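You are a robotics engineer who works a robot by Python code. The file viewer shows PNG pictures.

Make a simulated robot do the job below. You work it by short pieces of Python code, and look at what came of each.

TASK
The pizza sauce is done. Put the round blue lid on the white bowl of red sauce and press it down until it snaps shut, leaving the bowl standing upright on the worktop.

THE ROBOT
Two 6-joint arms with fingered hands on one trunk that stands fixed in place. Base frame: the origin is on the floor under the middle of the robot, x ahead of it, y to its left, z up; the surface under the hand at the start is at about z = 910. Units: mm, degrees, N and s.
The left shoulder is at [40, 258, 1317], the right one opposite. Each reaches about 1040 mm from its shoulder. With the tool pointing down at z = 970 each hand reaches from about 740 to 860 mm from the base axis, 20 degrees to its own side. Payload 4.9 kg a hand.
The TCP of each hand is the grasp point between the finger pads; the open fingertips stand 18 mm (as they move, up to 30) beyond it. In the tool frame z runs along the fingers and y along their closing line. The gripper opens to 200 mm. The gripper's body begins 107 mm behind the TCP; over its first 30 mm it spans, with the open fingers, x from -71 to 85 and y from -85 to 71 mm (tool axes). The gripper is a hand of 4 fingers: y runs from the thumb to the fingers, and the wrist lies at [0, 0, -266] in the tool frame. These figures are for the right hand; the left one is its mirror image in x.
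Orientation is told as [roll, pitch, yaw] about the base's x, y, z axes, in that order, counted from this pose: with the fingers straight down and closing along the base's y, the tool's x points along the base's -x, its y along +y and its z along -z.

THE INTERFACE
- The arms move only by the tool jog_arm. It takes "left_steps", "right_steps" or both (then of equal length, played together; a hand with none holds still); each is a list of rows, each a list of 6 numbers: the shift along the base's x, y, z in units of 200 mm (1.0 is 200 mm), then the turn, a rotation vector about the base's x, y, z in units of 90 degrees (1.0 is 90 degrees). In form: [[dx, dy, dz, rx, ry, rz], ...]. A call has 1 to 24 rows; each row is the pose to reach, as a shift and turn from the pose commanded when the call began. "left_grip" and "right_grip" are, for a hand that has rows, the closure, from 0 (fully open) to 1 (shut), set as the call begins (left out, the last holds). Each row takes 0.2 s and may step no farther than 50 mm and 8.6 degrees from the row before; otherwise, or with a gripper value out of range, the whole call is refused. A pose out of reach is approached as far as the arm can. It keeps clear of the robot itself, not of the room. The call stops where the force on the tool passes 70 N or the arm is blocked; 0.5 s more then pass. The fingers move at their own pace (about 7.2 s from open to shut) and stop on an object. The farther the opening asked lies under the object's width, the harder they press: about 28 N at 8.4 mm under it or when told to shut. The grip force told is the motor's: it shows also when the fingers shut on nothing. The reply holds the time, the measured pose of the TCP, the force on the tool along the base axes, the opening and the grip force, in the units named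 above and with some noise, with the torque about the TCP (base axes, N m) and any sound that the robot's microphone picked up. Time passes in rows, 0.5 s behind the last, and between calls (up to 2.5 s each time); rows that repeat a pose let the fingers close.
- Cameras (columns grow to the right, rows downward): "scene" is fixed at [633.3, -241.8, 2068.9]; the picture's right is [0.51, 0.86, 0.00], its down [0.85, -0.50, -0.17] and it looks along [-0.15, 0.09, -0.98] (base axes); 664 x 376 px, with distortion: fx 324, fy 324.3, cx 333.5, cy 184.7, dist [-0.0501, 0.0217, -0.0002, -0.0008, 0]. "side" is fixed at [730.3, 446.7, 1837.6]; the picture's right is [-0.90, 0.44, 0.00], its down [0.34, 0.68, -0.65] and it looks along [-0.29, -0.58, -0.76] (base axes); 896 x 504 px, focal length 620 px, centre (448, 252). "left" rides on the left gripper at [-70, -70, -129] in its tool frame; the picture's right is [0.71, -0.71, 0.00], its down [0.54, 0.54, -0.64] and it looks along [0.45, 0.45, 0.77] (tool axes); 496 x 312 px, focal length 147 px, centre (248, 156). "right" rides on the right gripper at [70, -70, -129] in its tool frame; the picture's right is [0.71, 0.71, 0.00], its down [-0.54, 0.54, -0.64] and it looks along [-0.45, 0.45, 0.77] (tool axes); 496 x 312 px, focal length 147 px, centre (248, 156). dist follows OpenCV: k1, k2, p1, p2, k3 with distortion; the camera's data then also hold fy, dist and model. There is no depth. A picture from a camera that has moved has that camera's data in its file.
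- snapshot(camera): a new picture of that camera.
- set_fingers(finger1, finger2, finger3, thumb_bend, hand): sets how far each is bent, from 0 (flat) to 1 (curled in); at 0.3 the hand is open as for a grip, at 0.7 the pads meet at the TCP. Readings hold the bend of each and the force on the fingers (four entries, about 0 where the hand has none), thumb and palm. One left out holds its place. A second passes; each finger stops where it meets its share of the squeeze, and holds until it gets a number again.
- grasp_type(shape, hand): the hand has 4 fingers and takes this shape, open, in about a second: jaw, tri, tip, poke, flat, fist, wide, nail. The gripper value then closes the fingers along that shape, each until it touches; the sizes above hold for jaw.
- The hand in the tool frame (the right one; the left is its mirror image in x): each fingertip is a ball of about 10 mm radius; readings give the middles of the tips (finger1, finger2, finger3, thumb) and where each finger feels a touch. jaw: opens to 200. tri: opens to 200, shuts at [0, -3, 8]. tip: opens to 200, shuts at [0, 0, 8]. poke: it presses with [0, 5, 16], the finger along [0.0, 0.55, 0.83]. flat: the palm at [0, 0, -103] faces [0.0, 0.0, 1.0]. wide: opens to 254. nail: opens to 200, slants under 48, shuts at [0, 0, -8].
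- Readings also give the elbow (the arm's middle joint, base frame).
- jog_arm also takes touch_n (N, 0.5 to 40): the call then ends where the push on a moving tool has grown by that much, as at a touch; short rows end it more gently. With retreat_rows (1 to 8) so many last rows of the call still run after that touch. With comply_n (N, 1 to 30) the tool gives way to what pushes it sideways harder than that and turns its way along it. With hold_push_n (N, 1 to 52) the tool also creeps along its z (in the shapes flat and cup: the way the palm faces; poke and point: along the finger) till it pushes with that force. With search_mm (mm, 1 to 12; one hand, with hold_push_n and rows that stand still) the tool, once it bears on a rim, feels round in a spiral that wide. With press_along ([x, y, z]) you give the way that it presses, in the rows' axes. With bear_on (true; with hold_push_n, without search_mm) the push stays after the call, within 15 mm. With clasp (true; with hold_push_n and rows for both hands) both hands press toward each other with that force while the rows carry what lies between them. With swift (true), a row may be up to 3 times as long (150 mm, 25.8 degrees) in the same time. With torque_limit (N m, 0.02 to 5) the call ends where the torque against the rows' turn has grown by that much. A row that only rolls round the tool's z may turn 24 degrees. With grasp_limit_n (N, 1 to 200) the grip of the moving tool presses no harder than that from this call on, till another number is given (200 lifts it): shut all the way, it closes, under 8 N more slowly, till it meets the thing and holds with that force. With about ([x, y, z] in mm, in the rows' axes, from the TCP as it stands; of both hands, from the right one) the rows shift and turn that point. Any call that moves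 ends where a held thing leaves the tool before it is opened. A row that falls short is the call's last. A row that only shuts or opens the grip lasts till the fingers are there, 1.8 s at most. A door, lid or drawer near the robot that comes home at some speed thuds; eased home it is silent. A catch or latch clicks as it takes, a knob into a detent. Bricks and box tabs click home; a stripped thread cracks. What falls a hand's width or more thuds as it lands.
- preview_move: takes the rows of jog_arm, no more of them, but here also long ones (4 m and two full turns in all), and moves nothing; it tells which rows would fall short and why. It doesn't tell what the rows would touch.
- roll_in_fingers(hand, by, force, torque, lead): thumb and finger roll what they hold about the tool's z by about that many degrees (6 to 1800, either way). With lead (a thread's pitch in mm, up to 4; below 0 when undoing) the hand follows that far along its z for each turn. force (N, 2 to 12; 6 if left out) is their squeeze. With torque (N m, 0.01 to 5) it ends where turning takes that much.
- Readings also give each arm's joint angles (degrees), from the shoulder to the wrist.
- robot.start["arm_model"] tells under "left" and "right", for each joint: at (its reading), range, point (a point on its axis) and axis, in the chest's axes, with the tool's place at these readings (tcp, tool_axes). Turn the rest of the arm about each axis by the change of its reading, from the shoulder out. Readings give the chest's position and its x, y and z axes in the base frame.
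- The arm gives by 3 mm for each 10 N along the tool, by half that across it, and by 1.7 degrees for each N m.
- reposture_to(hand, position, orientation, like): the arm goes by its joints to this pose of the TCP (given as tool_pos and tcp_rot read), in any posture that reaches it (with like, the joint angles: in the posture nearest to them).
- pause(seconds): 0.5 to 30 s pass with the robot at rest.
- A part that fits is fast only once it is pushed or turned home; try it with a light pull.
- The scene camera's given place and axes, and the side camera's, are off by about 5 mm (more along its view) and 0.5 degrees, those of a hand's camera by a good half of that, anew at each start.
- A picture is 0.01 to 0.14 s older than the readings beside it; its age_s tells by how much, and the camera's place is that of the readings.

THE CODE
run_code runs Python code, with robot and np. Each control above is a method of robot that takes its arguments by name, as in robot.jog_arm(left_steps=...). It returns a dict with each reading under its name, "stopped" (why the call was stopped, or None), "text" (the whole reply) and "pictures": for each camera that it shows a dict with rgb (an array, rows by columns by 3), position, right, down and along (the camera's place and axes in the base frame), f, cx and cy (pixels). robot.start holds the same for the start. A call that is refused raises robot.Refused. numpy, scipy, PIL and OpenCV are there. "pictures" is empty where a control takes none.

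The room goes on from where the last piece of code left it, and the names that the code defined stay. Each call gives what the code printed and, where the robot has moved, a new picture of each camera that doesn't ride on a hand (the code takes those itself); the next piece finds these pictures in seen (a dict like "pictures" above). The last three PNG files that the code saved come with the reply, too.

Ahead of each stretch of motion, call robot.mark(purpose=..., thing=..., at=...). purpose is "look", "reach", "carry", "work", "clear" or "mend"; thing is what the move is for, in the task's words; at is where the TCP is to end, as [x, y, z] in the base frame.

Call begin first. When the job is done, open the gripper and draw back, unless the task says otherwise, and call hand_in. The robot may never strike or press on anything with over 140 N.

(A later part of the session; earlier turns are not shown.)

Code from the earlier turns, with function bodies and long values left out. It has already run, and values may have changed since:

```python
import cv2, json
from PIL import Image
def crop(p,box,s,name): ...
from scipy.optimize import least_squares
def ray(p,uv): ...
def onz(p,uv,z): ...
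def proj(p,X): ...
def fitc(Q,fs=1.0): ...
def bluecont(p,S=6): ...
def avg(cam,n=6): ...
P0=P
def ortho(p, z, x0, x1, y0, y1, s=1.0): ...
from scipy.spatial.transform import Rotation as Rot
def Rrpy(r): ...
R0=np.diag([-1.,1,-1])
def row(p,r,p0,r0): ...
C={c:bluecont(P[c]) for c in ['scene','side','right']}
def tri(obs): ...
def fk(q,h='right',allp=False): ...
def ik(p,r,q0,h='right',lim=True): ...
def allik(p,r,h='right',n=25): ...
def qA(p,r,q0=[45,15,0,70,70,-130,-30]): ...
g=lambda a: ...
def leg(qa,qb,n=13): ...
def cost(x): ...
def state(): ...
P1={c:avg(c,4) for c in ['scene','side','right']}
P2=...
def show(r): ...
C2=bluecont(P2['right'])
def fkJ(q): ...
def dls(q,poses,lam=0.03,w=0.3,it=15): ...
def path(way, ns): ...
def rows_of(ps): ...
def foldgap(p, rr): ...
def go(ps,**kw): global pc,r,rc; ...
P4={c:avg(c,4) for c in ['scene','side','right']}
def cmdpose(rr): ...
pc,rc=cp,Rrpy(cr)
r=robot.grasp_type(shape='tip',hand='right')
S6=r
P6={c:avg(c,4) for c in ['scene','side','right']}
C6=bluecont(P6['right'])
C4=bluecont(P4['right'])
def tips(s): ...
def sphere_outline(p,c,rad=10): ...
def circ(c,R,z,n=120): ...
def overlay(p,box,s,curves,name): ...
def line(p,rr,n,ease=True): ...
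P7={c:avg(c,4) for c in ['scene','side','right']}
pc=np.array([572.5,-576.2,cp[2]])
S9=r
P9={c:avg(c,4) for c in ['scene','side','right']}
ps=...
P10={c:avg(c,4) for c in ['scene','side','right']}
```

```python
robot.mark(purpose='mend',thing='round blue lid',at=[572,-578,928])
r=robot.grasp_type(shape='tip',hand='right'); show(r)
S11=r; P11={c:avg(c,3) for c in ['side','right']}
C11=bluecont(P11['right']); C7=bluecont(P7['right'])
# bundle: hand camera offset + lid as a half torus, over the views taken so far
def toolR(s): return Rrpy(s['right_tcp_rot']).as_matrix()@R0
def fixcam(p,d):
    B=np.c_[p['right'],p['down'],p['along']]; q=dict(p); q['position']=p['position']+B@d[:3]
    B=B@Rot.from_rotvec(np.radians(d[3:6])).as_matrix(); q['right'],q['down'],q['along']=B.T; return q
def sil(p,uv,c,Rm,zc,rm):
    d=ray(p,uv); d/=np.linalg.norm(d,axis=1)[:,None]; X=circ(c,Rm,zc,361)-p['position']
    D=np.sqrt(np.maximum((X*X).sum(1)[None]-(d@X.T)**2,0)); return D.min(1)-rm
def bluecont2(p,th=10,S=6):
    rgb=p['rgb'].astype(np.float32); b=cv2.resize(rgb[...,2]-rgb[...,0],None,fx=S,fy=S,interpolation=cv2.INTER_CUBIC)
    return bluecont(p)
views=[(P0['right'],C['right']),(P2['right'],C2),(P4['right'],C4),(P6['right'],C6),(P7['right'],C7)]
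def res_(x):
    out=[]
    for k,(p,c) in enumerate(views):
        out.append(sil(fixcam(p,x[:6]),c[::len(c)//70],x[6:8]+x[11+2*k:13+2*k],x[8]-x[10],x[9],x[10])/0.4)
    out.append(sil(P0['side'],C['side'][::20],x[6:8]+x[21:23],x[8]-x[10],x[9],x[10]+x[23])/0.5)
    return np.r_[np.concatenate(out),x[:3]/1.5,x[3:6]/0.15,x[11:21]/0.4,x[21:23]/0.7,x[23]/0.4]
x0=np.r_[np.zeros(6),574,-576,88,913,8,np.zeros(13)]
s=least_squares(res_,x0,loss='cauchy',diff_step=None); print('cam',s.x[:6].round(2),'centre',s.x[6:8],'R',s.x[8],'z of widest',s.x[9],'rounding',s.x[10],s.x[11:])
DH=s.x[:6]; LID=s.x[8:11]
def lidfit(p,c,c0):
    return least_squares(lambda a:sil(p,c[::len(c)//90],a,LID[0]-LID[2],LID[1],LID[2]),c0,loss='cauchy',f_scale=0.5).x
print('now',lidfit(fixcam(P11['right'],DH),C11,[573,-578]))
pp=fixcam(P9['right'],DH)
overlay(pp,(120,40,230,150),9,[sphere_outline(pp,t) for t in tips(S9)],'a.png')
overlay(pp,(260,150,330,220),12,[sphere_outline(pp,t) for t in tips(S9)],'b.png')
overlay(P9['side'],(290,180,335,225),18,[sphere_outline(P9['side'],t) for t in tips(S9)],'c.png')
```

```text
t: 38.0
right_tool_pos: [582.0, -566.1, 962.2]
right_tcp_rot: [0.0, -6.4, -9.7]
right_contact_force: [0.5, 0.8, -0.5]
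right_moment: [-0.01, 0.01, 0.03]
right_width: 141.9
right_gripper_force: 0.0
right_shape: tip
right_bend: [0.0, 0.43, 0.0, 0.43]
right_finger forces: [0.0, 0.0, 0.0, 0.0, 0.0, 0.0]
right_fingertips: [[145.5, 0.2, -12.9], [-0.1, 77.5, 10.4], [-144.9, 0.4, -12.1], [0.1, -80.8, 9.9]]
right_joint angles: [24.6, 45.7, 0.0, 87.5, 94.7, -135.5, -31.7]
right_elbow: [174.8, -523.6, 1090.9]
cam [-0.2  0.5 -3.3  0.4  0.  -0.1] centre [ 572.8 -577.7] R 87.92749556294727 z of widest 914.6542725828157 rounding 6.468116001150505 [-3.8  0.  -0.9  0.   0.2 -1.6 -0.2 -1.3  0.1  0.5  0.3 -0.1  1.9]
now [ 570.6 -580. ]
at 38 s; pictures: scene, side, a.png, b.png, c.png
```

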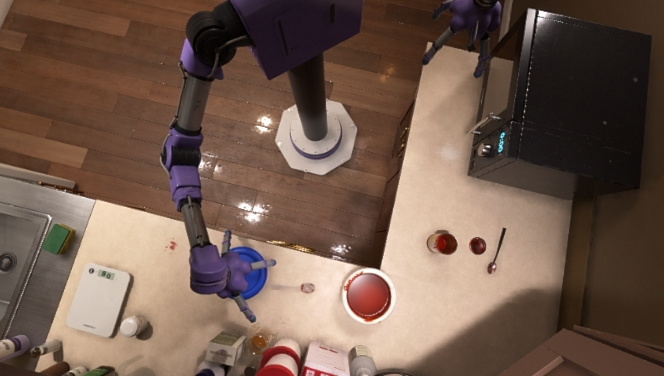

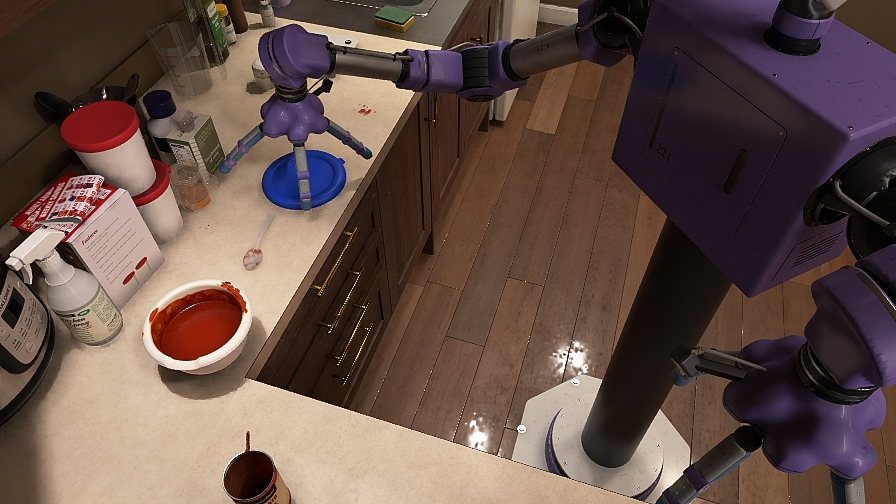

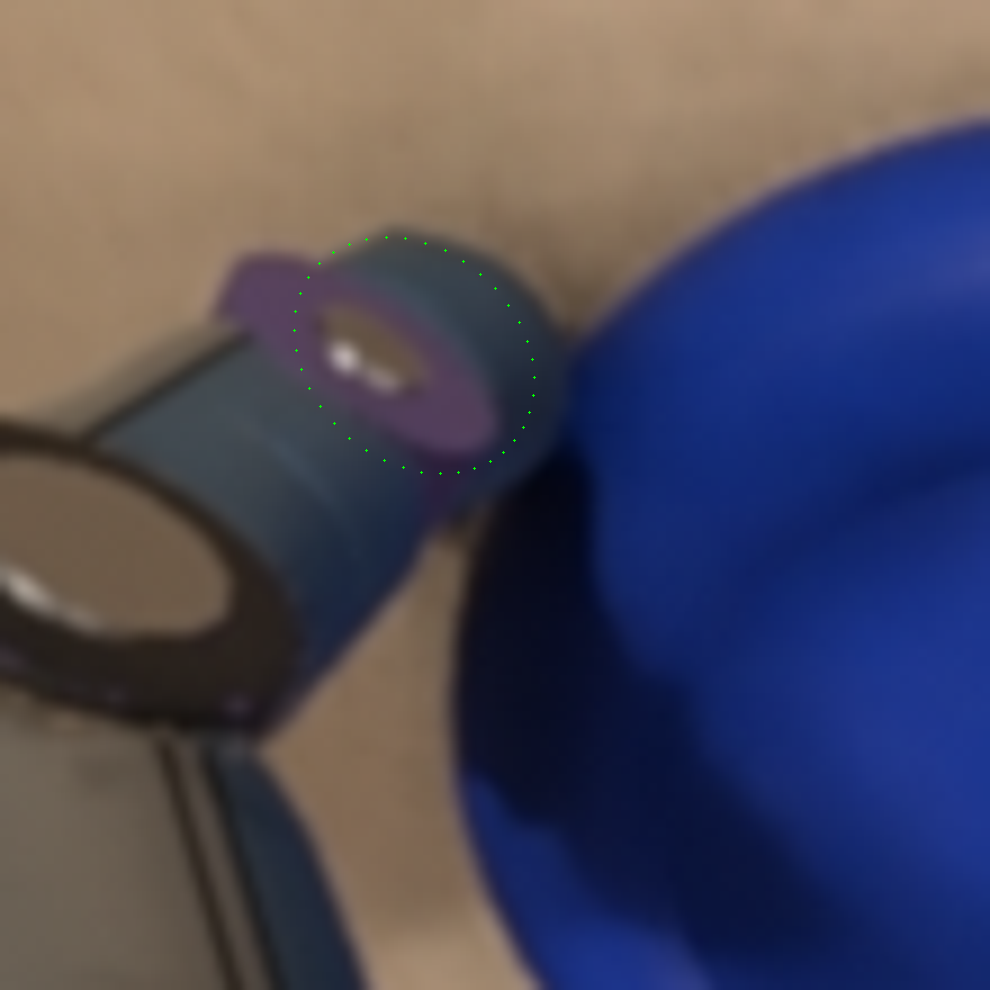

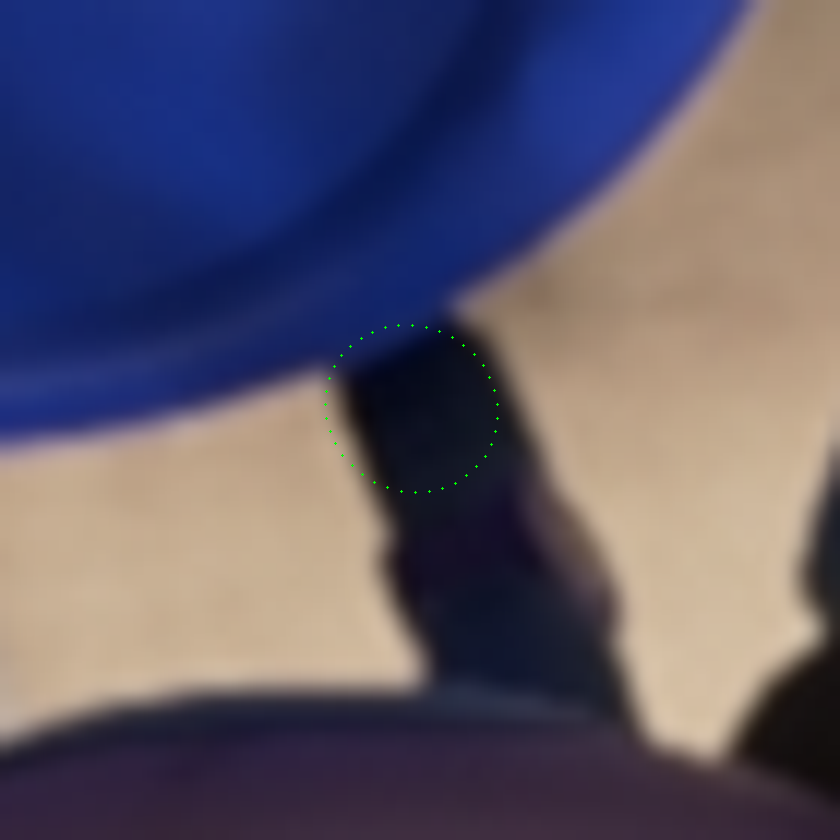

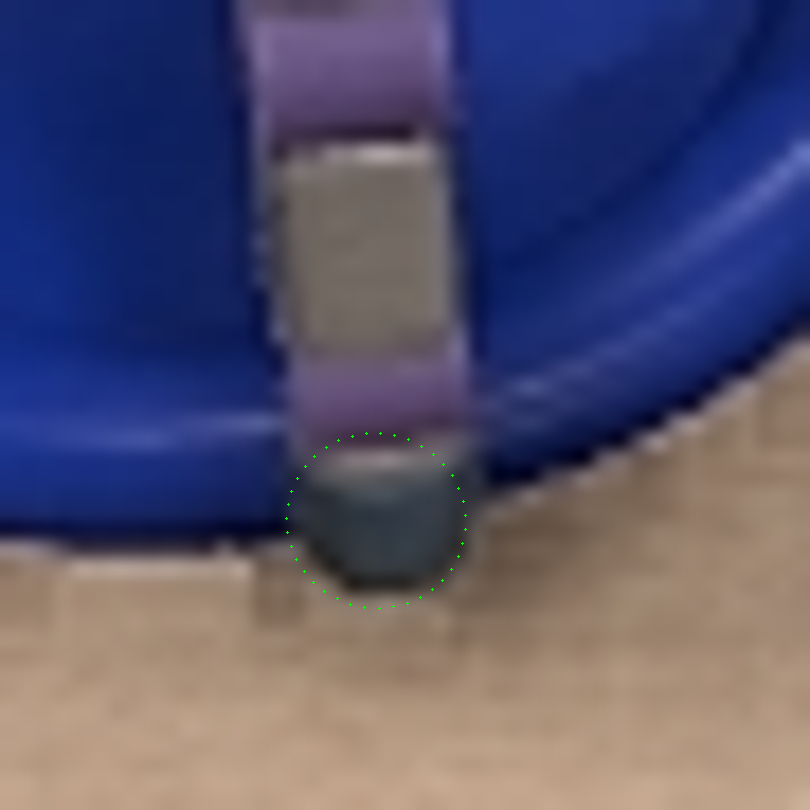

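```python
pc=np.array([581.9,-566.0,962.3]); rc=Rrpy([0,-6.4,-9.7])
cp,cr=cmdpose(S6); print(robot.preview_move(right_steps=[[0]*6])['text'])
robot.mark(purpose='mend',thing='round blue lid',at=[570,-577,928])
ps=path([(pc,[0,-6.4,-9.7]),([571,-576,950],[0,-6.4,-26]),([570,-577,930],[0,-6.4,-28])],[4,3])
go(ps,right_grip=0.0); print(tips(r))
P12={c:avg(c,2) for c in ['side','right']}
print(lidfit(fixcam(P12['right'],DH),bluecont(P12['right']),[573,-578]),tips(r)[[1,3]].mean(0))
overlay(P12['right'],(60,0,440,250),3,[],'a.png')
```

```text
every row is in reach
right fingertips at the last pose, as now bent (base frame): [[438.0, -541.0, 959.0], [602.0, -458.0, 955.0], [723.0, -590.0, 992.0], [565.0, -673.0, 954.0]]
t: 40.2
right_tool_pos: [571.1, -576.3, 929.5]
right_tcp_rot: [0.0, -6.3, -28.0]
right_contact_force: [0.3, 0.1, -0.1]
right_moment: [0.01, 0.04, 0.02]
right_width: 199.5
right_gripper_force: 0.1
right_shape: tip
right_bend: [0.0, 0.3, 0.0, 0.3]
right_finger forces: [0.0, 0.0, 0.0, 0.0, 0.1, 0.1]
right_fingertips: [[145.5, 0.2, -12.9], [0.2, 110.3, 7.4], [-144.9, 0.4, -12.1], [0.6, -109.8, 8.5]]
right_joint angles: [20.7, 46.1, 0.0, 87.6, 89.4, -129.8, -17.7]
right_elbow: [162.7, -528.2, 1086.4]
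right joints allow a turn about the tool's z of: [190.0, -150.0]
[[ 442.3 -507.6  926.4]
 [ 623.4 -479.2  922.1]
 [ 697.3 -642.9  957.4]
 [ 519.8 -673.4  921. ]]
[ 570.1 -578.6] [ 571.6 -576.3  921.6]
at 40 s; pictures: scene, side, a.png
```

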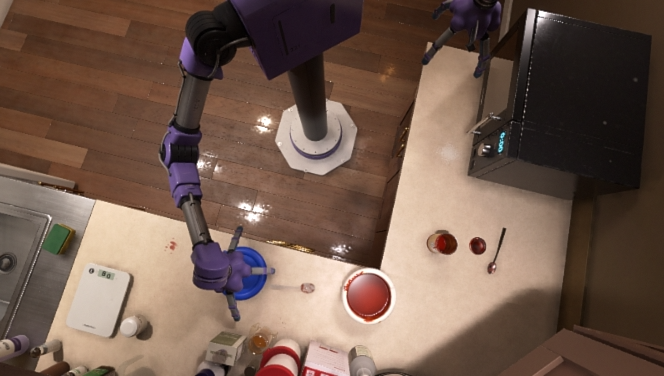

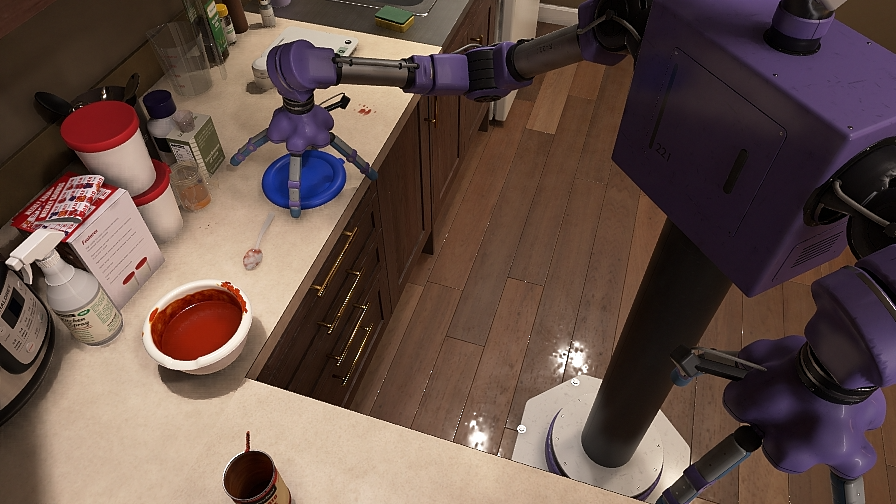

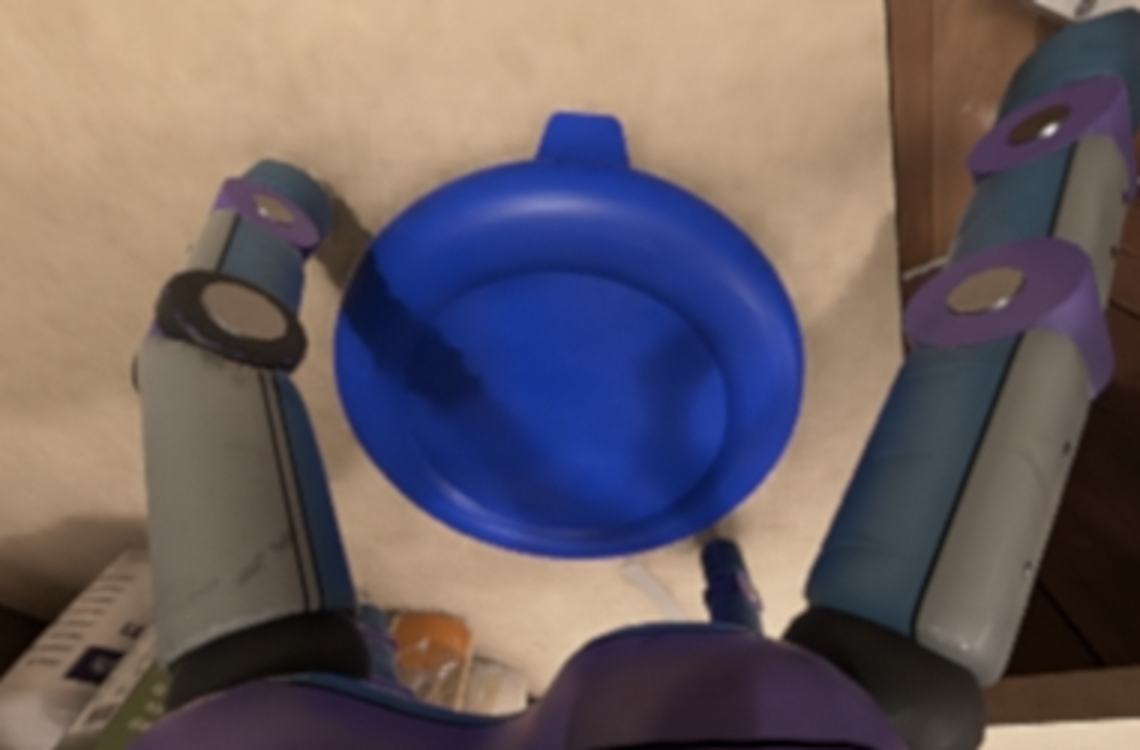

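```python
def brief(r):
    for k in ['t','right_tool_pos','right_tcp_rot','right_contact_force','right_mean force','right_moment','right_width','right_gripper_force','right_finger forces','right_fingertips','right_touch']:
        if k in r: print(k.replace('right_',''),r[k],end=' | ')
    print('\n'.join(l for l in r['text'].split('\n') if not l.startswith(('left_','right_','chest','t:','right joints'))),'\n')
def go(ps,**kw):
    global pc,rc,r
    r=robot.jog_arm(right_steps=rows_of(ps),**kw); pc,rc=np.array(ps[-1][0],float),ps[-1][1]; brief(r); return r
go(line([569.3,-578.3,925],[0,-6.4,-28],4,False),right_grip=0.08)
go([(pc,rc)],right_grip=1.0,grasp_limit_n=5); print(tips(r))
P12={c:avg(c,2) for c in ['side','right']}
overlay(P12['right'],(60,0,440,250),3,[],'a.png')
```

```text
t 41.5 | tool_pos [570.2, -578.1, 929.3] | tcp_rot [0.1, -6.5, -27.9] | contact_force [0.2, 0.8, 7.3] | moment [0.29, -0.12, 0.04] | width 181.5 | gripper_force 2.3 | finger forces [0.1, 9.5, 0.0, 0.0, 4.9, 0.1] | fingertips [[135.1, 0.1, -5.5], [0.0, 96.2, 10.2], [-136.0, 0.6, -6.3], [0.2, -98.7, 9.7]] | touch [None, [4.1, 96.5, 15.6], None, [2.0, -94.8, 13.0]] |  

t 42.2 | tool_pos [570.6, -577.6, 928.6] | tcp_rot [0.1, -6.4, -28.0] | contact_force [-2.2, 0.6, 6.7] | mean force [-1.02, -0.07, 6.51] | moment [0.1, 0.09, 0.01] | width 178.0 | gripper_force 4.7 | finger forces [2.6, 5.8, 0.0, 0.0, 5.4, 0.0] | fingertips [[127.8, 0.5, 0.0], [-0.3, 96.9, 7.9], [-123.9, 0.4, 1.3], [0.5, -99.5, 8.4]] | touch [[122.1, -2.0, 4.6], [2.9, 96.8, 14.8], None, [4.6, -98.7, 13.9]] |  

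[[ 458.7 -517.5  914.4]
 [ 617.1 -492.6  921. ]
 [ 679.6 -635.1  941.1]
 [ 524.3 -665.7  920. ]]
at 42 s; pictures: scene, side, a.png
```

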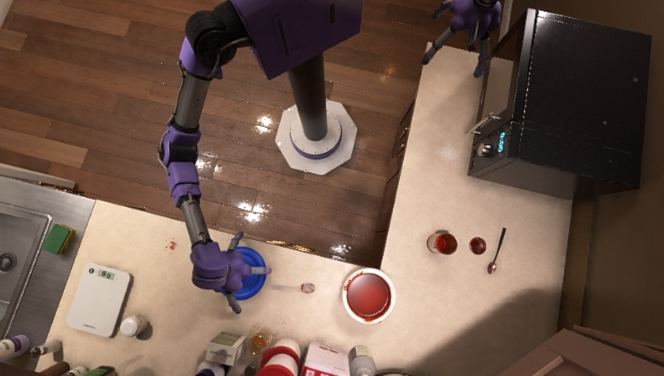

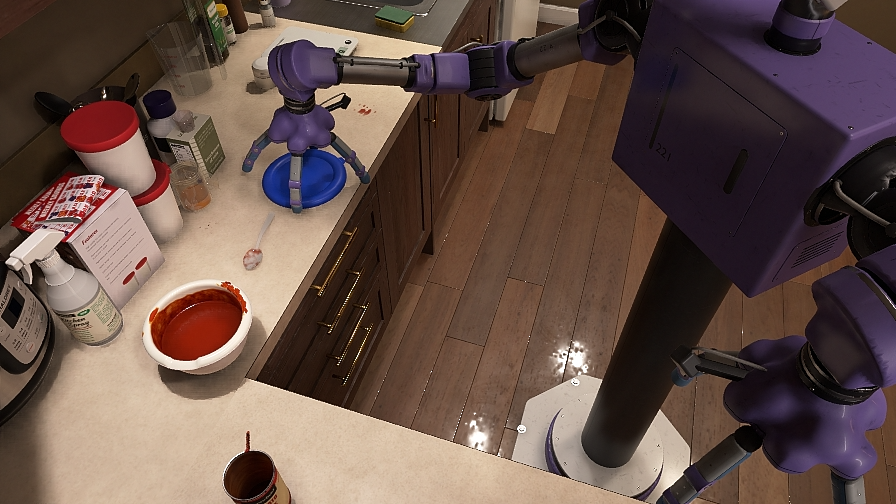

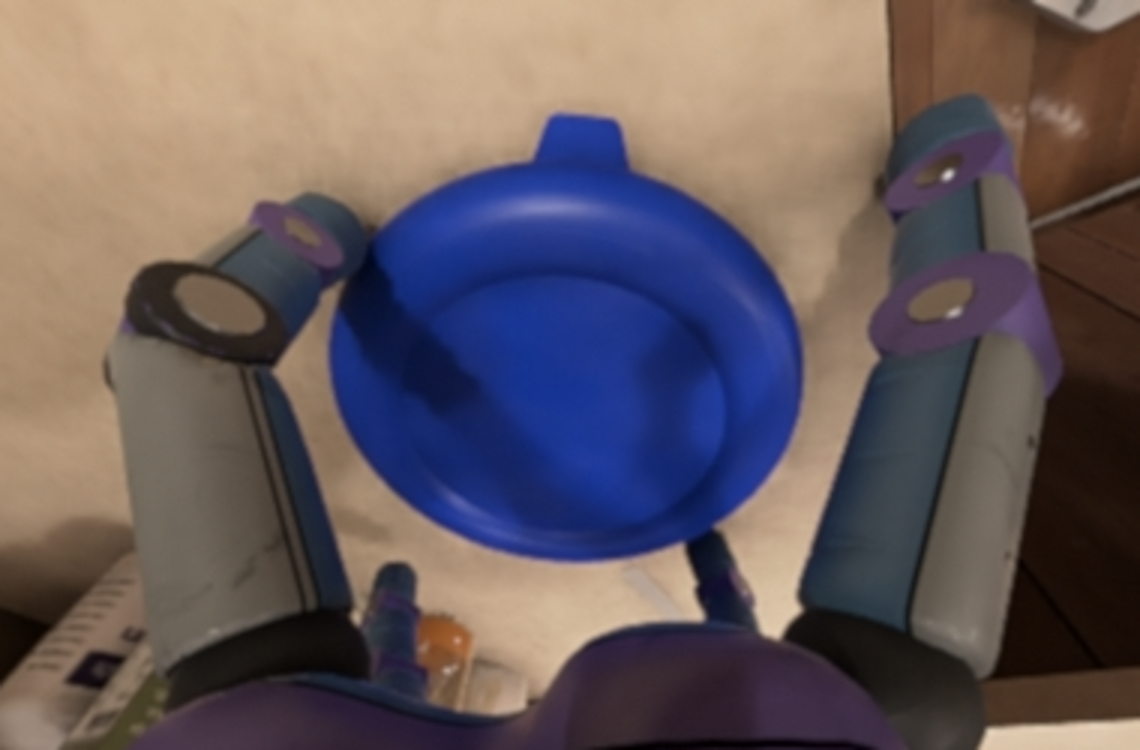

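```python
robot.mark(purpose='carry',thing='round blue lid',at=[840,-232,1015])
go([(np.array([569.3,-578.3,z]),rc) for z in [927,929,936,944]]); print(tips(r))
P13={c:avg(c,1) for c in ['side','right']}
overlay(P13['right'],(60,0,440,250),3,[],'a.png')
overlay(P13['side'],(220,110,390,230),6,[],'b.png')
```

```text
t 43.4 | tool_pos [570.0, -578.3, 944.9] | tcp_rot [0.0, -6.5, -28.2] | contact_force [-0.1, -0.6, -0.3] | moment [0.01, -0.03, -0.01] | width 182.6 | gripper_force 5.0 | finger forces [0.2, 3.9, 0.1, 0.0, 4.0, 0.1] | fingertips [[122.3, -0.6, 2.9], [0.9, 96.2, 7.5], [-121.5, 0.4, 4.2], [0.5, -99.5, 8.4]] | touch [None, [0.1, 89.0, 10.9], None, [0.8, -90.7, 9.3]] |  

[[ 462.9 -521.6  928.2]
 [ 615.4 -493.5  937.3]
 [ 677.  -635.2  954.5]
 [ 523.4 -666.2  936.5]]
at 43 s; pictures: scene, side, a.png, b.png
```

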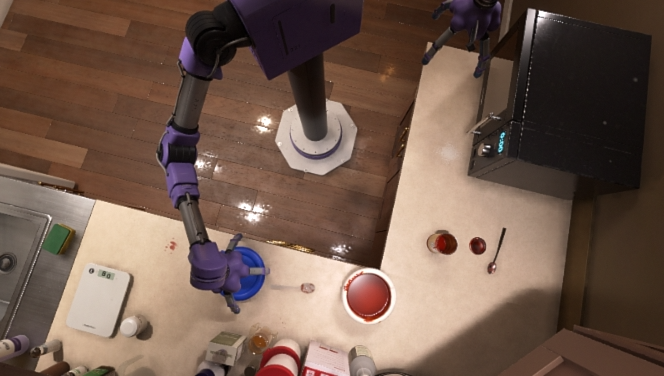

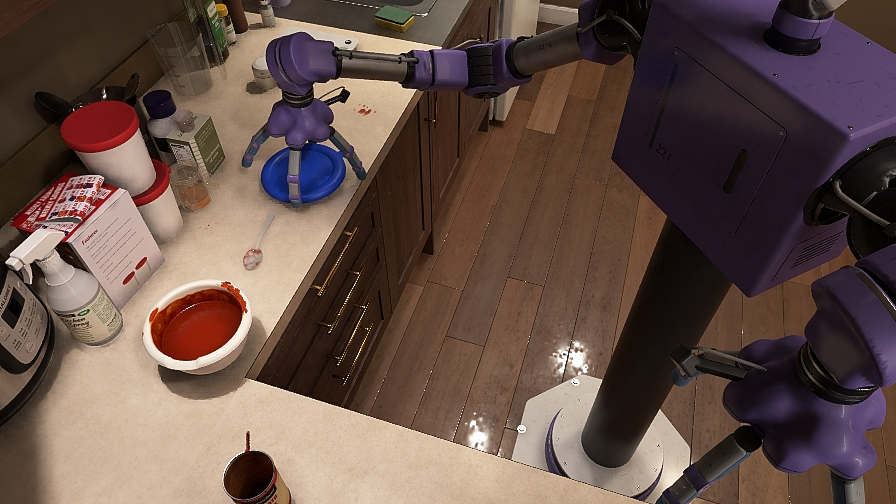

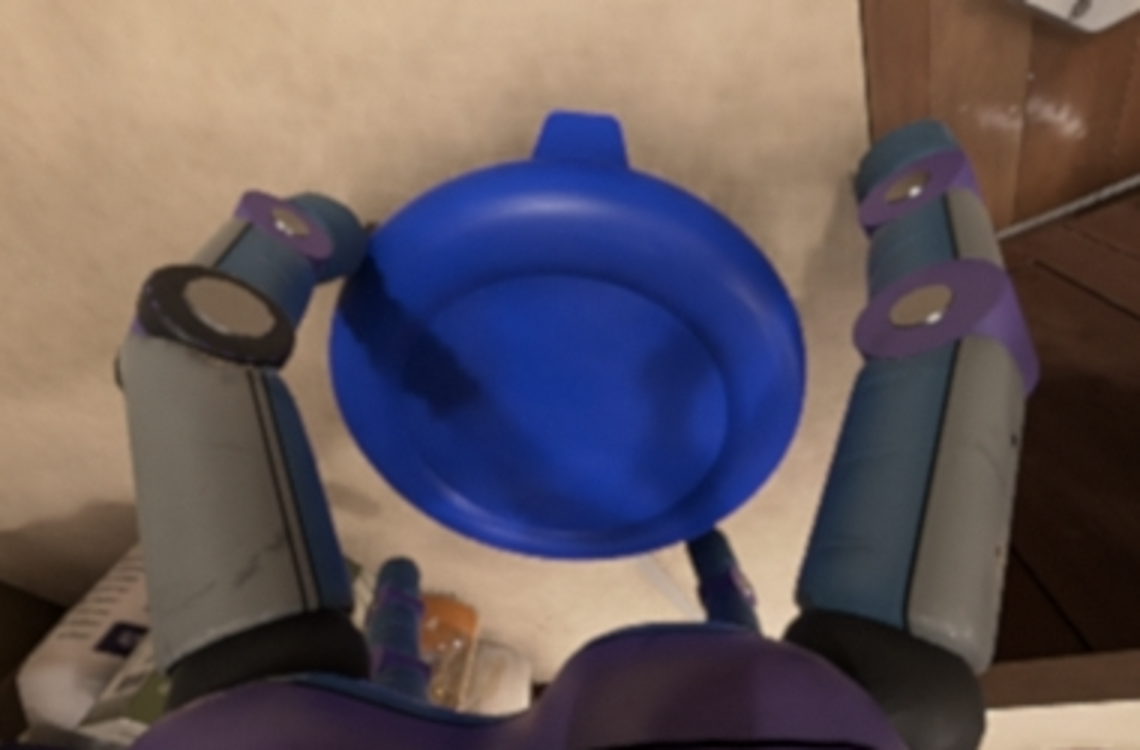

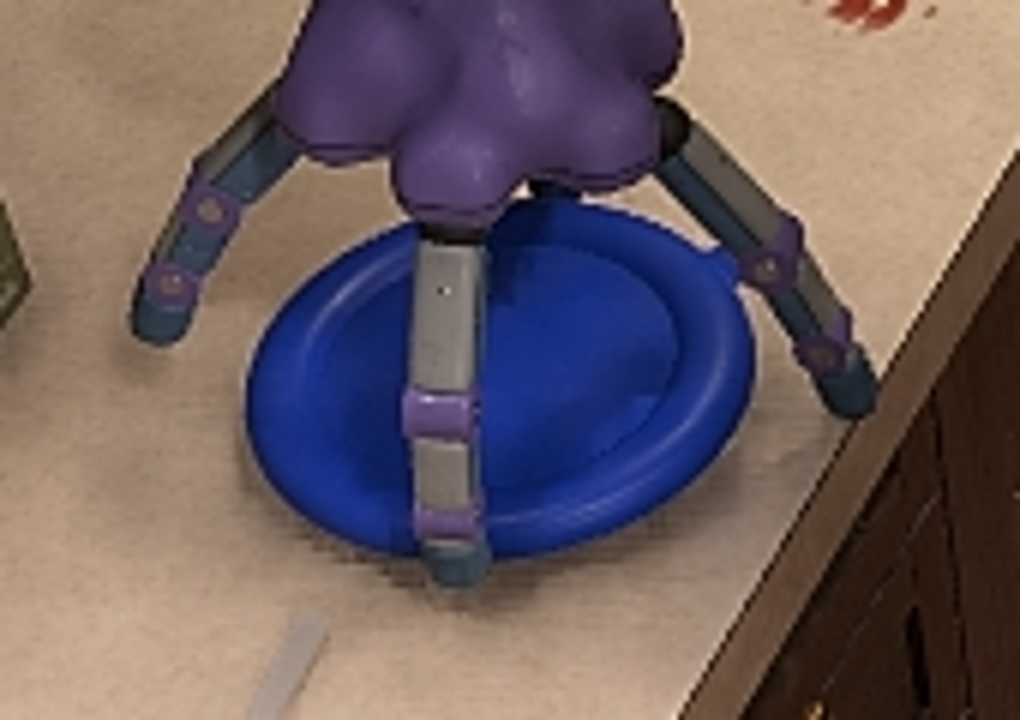

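```python
ps=path([(pc,[0,-6.4,-28]),([574,-573,953],[0,-6.4,-27.5]),([630,-513,988],[0,-6.8,-21]),([730,-402,1037],[0,-7.3,-10]),([825,-262,1040],[0,-7.4,-1]),([842,-235,1036],[0,-7.4,0])],[2,4,5,6,3])
pv=robot.preview_move(right_steps=rows_of(ps+[(np.array([844,-235,1005.]),ps[-1][1])]))['text'].split('\n')[0]; print(pv)
print([round(o[0][5]) for o in dls(np.array(r['right_joint angles']),ps,0.01,0.25,30)])
assert 'every row' in pv
robot.mark(purpose='carry',thing='round blue lid',at=[842,-235,1015])
go(ps); print(tips(r),r['right_joint angles'])
S14=r; P14={c:avg(c,3) for c in ['scene','side','right']}
overlay(P14['right'],(60,0,440,250),3,[],'a.png')
overlay(P14['side'],(110,240,290,410),6,[],'b.png')
overlay(P14['scene'],(320,245,420,345),10,[],'c.png')
```

```text
every row is in reach
[-133, -134, -137, -141, -146, -150, -153, -156, -156, -155, -152, -148, -143, -138, -133, -128, -124, -120, -116, -113]
t 47.9 | tool_pos [840.4, -235.1, 1036.1] | tcp_rot [-0.2, -7.2, 0.0] | contact_force [0.6, 0.6, 0.0] | moment [-0.03, 0.01, 0.0] | width 182.7 | gripper_force 4.4 | finger forces [0.1, 4.2, 0.0, 0.0, 4.3, 0.0] | fingertips [[122.2, 0.1, 3.6], [0.1, 96.0, 8.3], [-121.5, 0.4, 4.2], [0.5, -99.5, 8.4]] | touch [None, [-0.9, 89.4, 9.4], None, [1.7, -91.5, 10.4]] |  

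[[ 719.6 -235.  1017.2]
 [ 841.4 -139.1 1027.5]
 [ 961.5 -234.7 1047.2]
 [ 840.9 -334.6 1028. ]] [76.7, -1.9, 0.0, 23.3, 36.5, -113.6, -50.9]
at 48 s; pictures: scene, side, a.png, b.png, c.png
```

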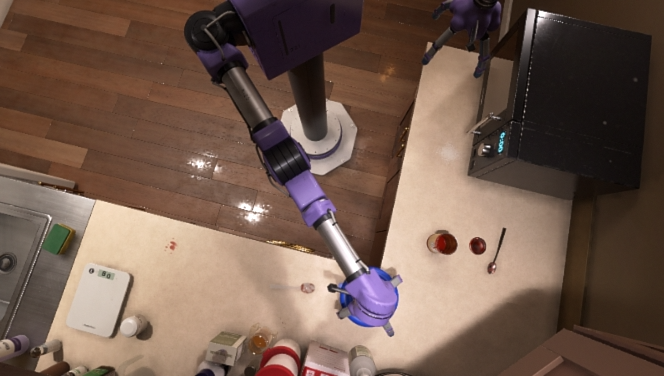

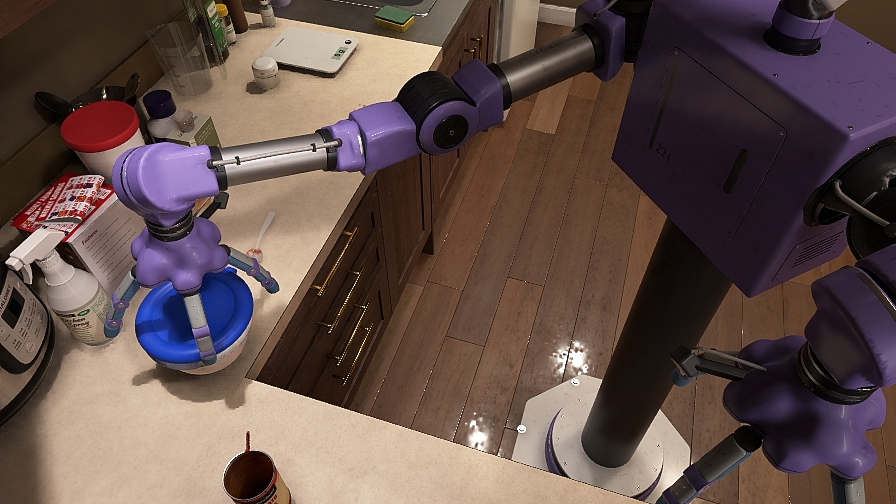

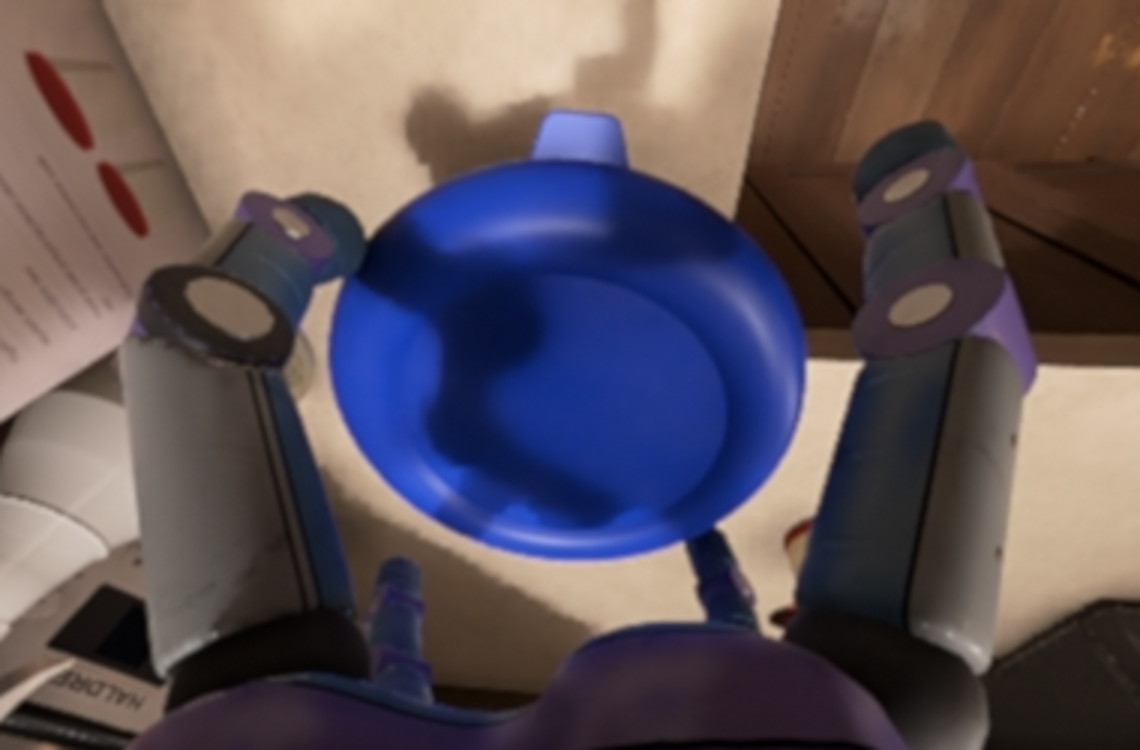

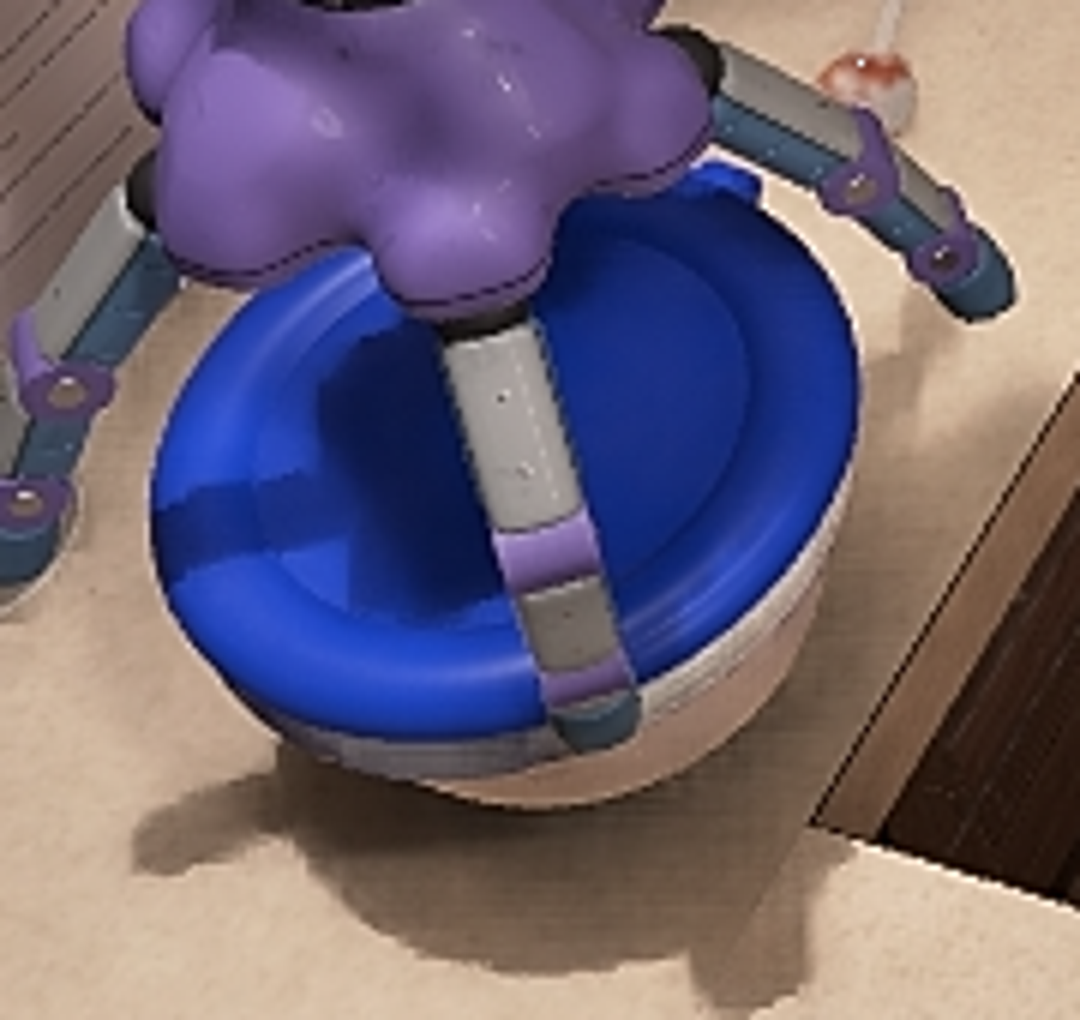

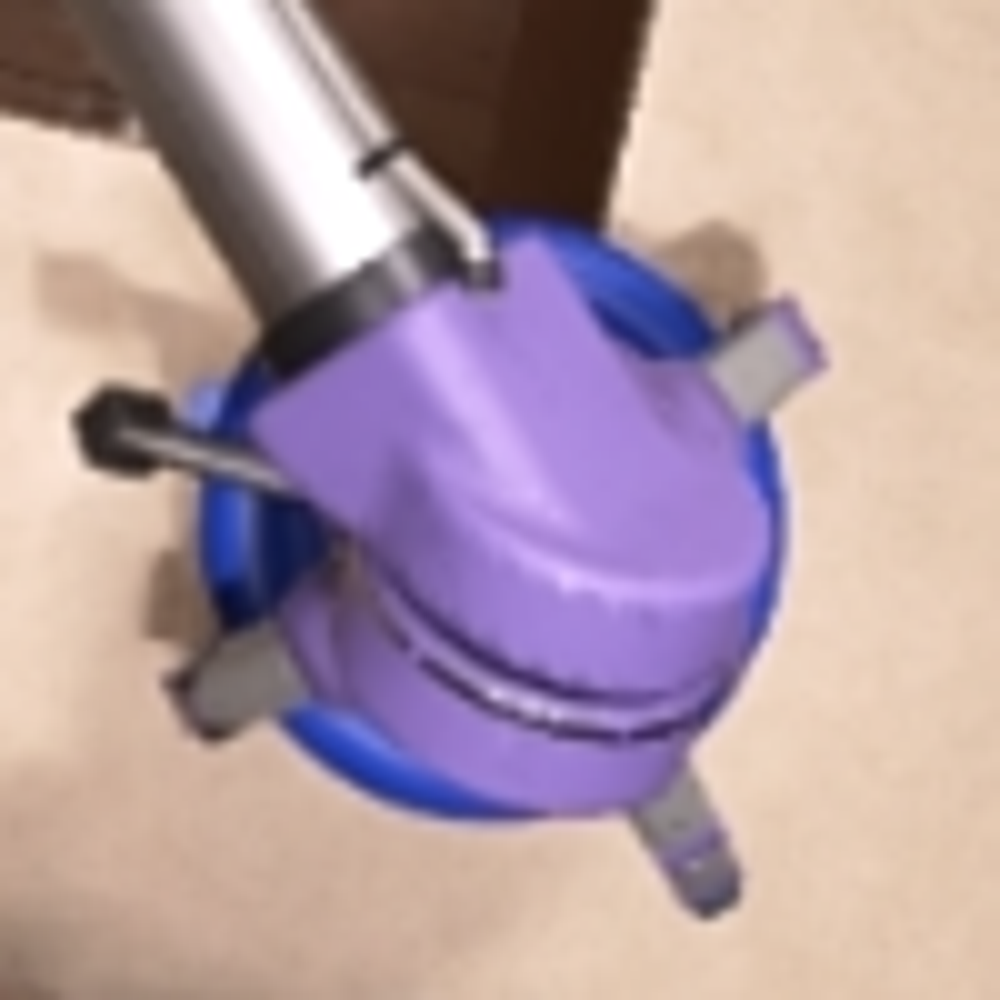

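```python
from scipy.ndimage import map_coordinates, gaussian_filter1d
def edges(p,img,c,R,z,angs,w,sign,mins):
    out=[]; rs=np.arange(R-w,R+w,0.2)
    for a in np.radians(angs):
        uv=proj(p,np.c_[c[0]+rs*np.cos(a),c[1]+rs*np.sin(a),np.full(len(rs),z)])
        v=map_coordinates(img,[uv[:,1],uv[:,0]],order=3); gd=sign*gaussian_filter1d(v,3,order=1)/0.2
        k=np.argmax(gd)
        if 3<k<len(rs)-4 and gd[k]>mins: out.append(uv[k])
    return np.array(out)
def tfit(p,uv,z,rm,c0,R=None):
    f=lambda a:sil(p,uv,a[:2],(a[2] if R is None else R)-rm,z,rm)
    s=least_squares(f,[c0[0],c0[1],87],loss='cauchy',f_scale=0.6); return s.x.round(1),round(float(np.median(np.abs(s.fun))),2),len(uv)
A=np.arange(0,360,3)
ch=lambda p,k:p['rgb'][...,k].astype(float)
E={}
E['bs']=edges(P0['scene'],ch(P0['scene'],2),[834,-232],86,1000,A,7,-1,2)
E['bd']=edges(P0['side'],ch(P0['side'],2),[844,-235.6],87,1000,A,6,-1,4)
def lidedges(p,c,R,angs):
    uv=edges(p,ch(p,0),c,R,1022,angs,8,1,8); cc=proj(p,[c[0],c[1],1022])[0]
    ins=uv+(cc-uv)/np.linalg.norm(cc-uv,axis=1)[:,None]*1.8; px=p['rgb'][ins[:,1].round().astype(int),ins[:,0].round().astype(int)].astype(int)
    return uv[(px[:,2]-px[:,0]>35)&(px[:,0]<70)]
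E['ls']=lidedges(P14['scene'],[832,-232],89,A); E['ld']=lidedges(P14['side'],[842,-239],91,A)
print('lid scene',tfit(P14['scene'],E['ls'],1022.2,6.5,[832,-232]),'side',tfit(P14['side'],E['ld'],1022.2,7.5,[842,-237]))
for z in [994,998,1002,1006]:
    print(z,'bowl scene',tfit(P0['scene'],E['bs'],z,5,[834,-232]),'side',tfit(P0['side'],E['bd'],z,5,[844,-236]))
def dots(p,box,s,uv):
    im=np.array(Image.fromarray(p['rgb']).crop(box).resize(((box[2]-box[0])*s,(box[3]-box[1])*s),Image.BICUBIC))
    for u in (uv+0.5-box[:2])*s: cv2.circle(im,(int(u[0]),int(u[1])),1,(0,255,0),-1)
    return im
Image.fromarray(np.hstack([dots(P0['scene'],(330,258,410,335),8,E['bs']),dots(P14['scene'],(330,258,410,335),8,E['ls'])])).save('a.png')
Image.fromarray(np.hstack([dots(P0['side'],(128,260,262,385),5,E['bd']),dots(P14['side'],(128,260,262,385),5,E['ld'])])).save('b.png')
pp=fixcam(P1['right'],DH)
overlay(pp,(270,105,340,180),12,[circ([844,-236],85,999,60)],'c.png')
```

```text
lid scene (array([ 832.8, -239.1,   98.1]), 0.49, 39) side (array([ 842. , -237.6,   90.8]), 0.29, 87)
994 bowl scene (array([ 834.6, -230.4,   85.9]), 0.45, 120) side (array([ 844.8, -240.7,   86.1]), 0.38, 120)
998 bowl scene (array([ 833.8, -230.4,   85.6]), 0.44, 120) side (array([ 844.3, -237.5,   85.7]), 0.38, 120)
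1002 bowl scene (array([ 833.1, -230.4,   85.2]), 0.44, 120) side (array([ 843.8, -234.2,   85.2]), 0.38, 120)
1006 bowl scene (array([ 832.3, -230.5,   84.9]), 0.44, 120) side (array([ 843.2, -231. ,   84.8]), 0.38, 120)
at 48 s; pictures: a.png, b.png, c.png
```

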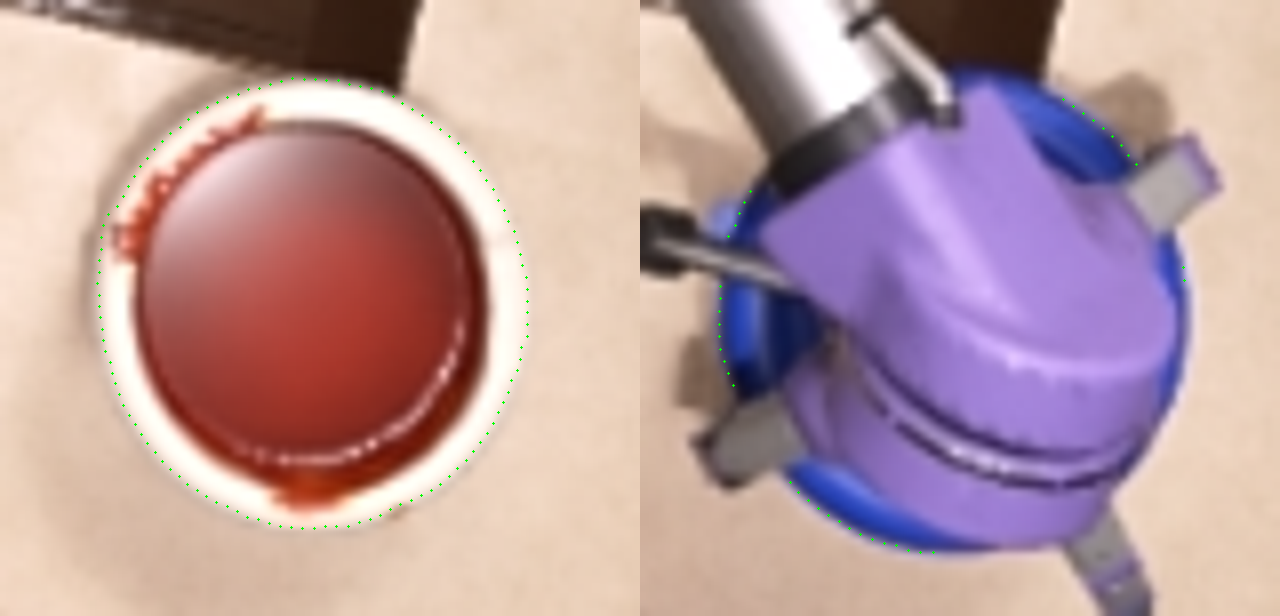

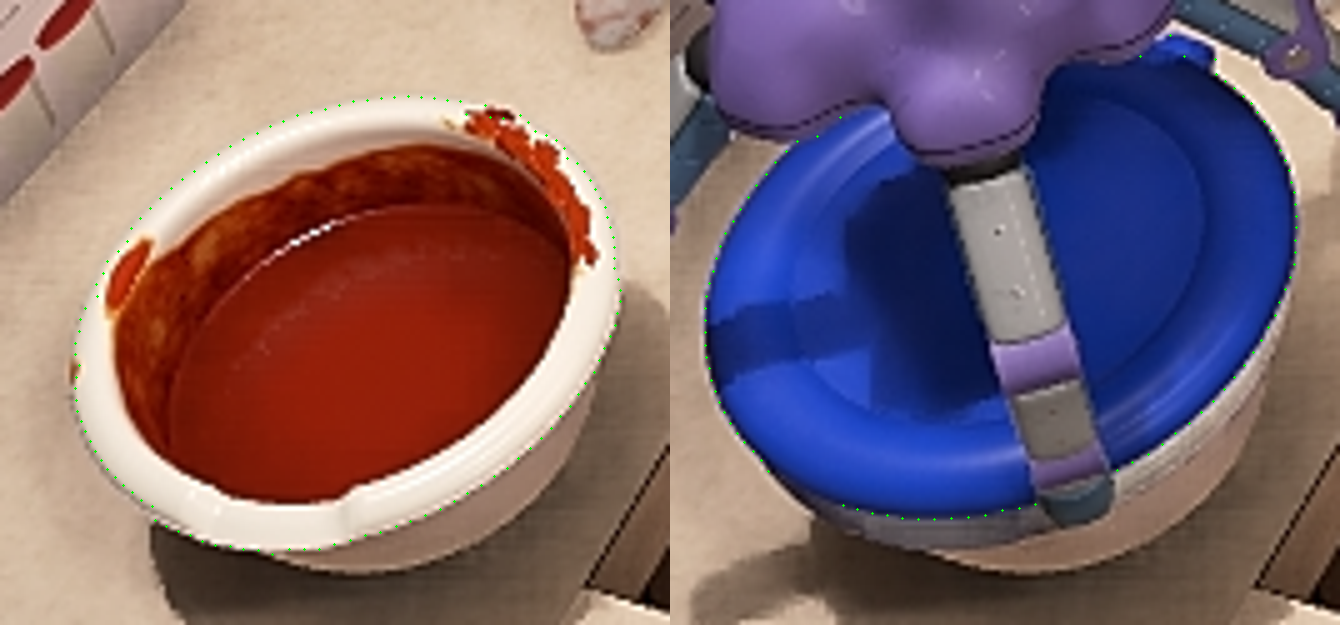

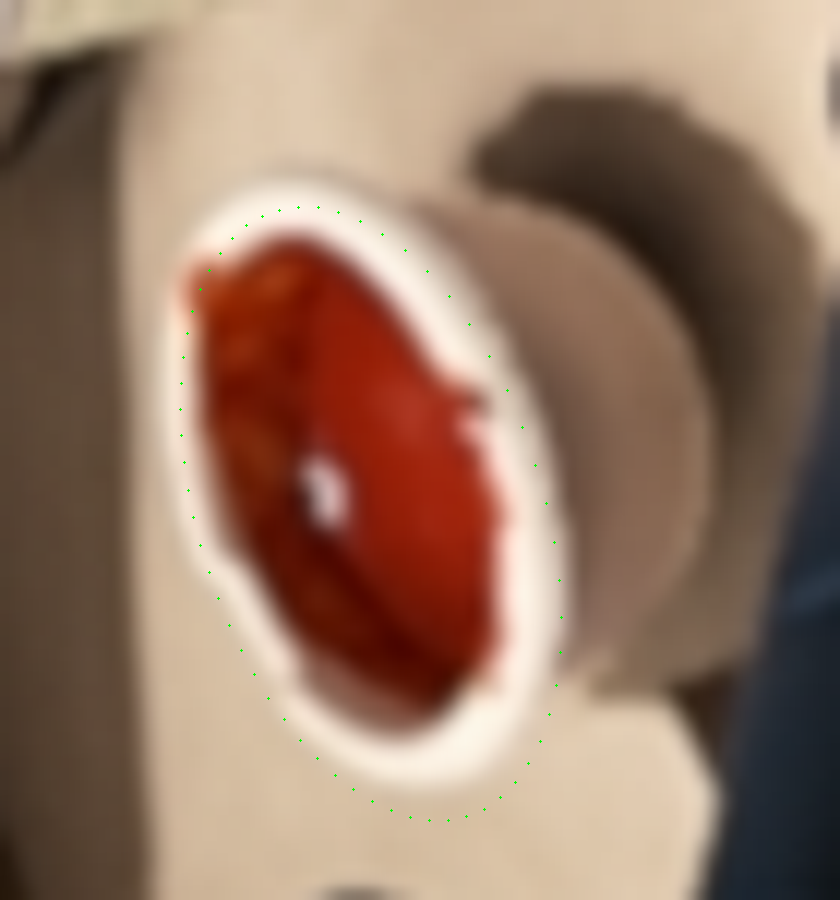

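```python
p=P14['scene']; img=ch(p,2)-ch(p,0)
uv=edges(p,img,[831,-234],91,1022,np.arange(0,360,2),12,-1,5); cc=proj(p,[831,-234,1022])[0]
u=(cc-uv)/np.linalg.norm(cc-uv,axis=1)[:,None]
px=lambda q:p['rgb'][q[:,1].round().astype(int),q[:,0].round().astype(int)].astype(int)
ins=px(uv+1.3*u); out=px(uv-2.5*u)
uv=uv[(ins[:,2]-ins[:,0]>35)&(ins[:,0]<70)&(out[:,2]<out[:,0])]
Q=onz(p,uv,1022.2); print(fitc(Q)); ang=np.degrees(np.arctan2(Q[:,1]+232,Q[:,0]-831))%360
print(np.c_[ang,np.hypot(Q[:,0]-831,Q[:,1]+232)][::3].T)
print('bowl',fitc(onz(P0['scene'],E['bs'],1000)))
# same edge measure on the lid as it lay on the table
uv0=edges(P0['scene'],ch(P0['scene'],2)-ch(P0['scene'],0),[561.7,-570.8],90,914.6,np.r_[0:125:3,215:360:3],10,-1,5); print('table',fitc(onz(P0['scene'],uv0,914.6)))
# has either fixed camera's picture shifted since the start?
for c,box in [('scene',(410,210,520,290)),('scene',(60,250,160,345)),('side',(200,420,320,504)),('side',(280,220,400,400))]:
    a,b=[cv2.cvtColor(X[c]['rgb'][box[1]:box[3],box[0]:box[2]],cv2.COLOR_RGB2GRAY).astype(np.float32) for X in (P0,P14)]
    M=np.eye(2,3,dtype=np.float32); cv2.findTransformECC(a,b,M,cv2.MOTION_TRANSLATION); print(c,M[:,2].tolist())
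Image.fromarray(np.hstack([dots(P0['scene'],(330,258,410,335),8,E['bs']),dots(P14['scene'],(330,258,410,335),8,uv)])).save('a.png')
Image.fromarray(np.hstack([ortho(P0['scene'],1000,720,945,-345,-120,3),ortho(P14['scene'],1022,720,945,-345,-120,3)])).save('b.png')
```

```text
(array([ 832.1, -231.2,   90.8]), np.float64(0.25214321147915086))
[[ 41.1  67.6  96.2 102.3 108.4 114.5 122.7 128.8 134.9 145.  211.1 234.7 240.6 246.5 252.3 285.6 291.5 297.4 303.3 309.2 315.1 321. ]
 [ 92.9  92.   90.5  90.9  90.8  90.6  90.8  91.5  91.6  91.3  89.   89.4  89.3  89.8  89.9  90.3  90.   90.5  90.6  91.1  90.9  91.4]]
bowl (array([ 833.5, -230.4,   85.5]), np.float64(0.4583402470848057))
table (array([ 561.3, -570.9,   90.5]), np.float64(0.1936150196702613))
scene [-0.018489979207515717, 0.019200200214982033]
scene [-0.009416709654033184, 0.34084826707839966]
side [0.0049862670712172985, -0.003922177478671074]
side [0.009642497636377811, -0.038597472012043]
at 48 s; pictures: a.png, b.png
```

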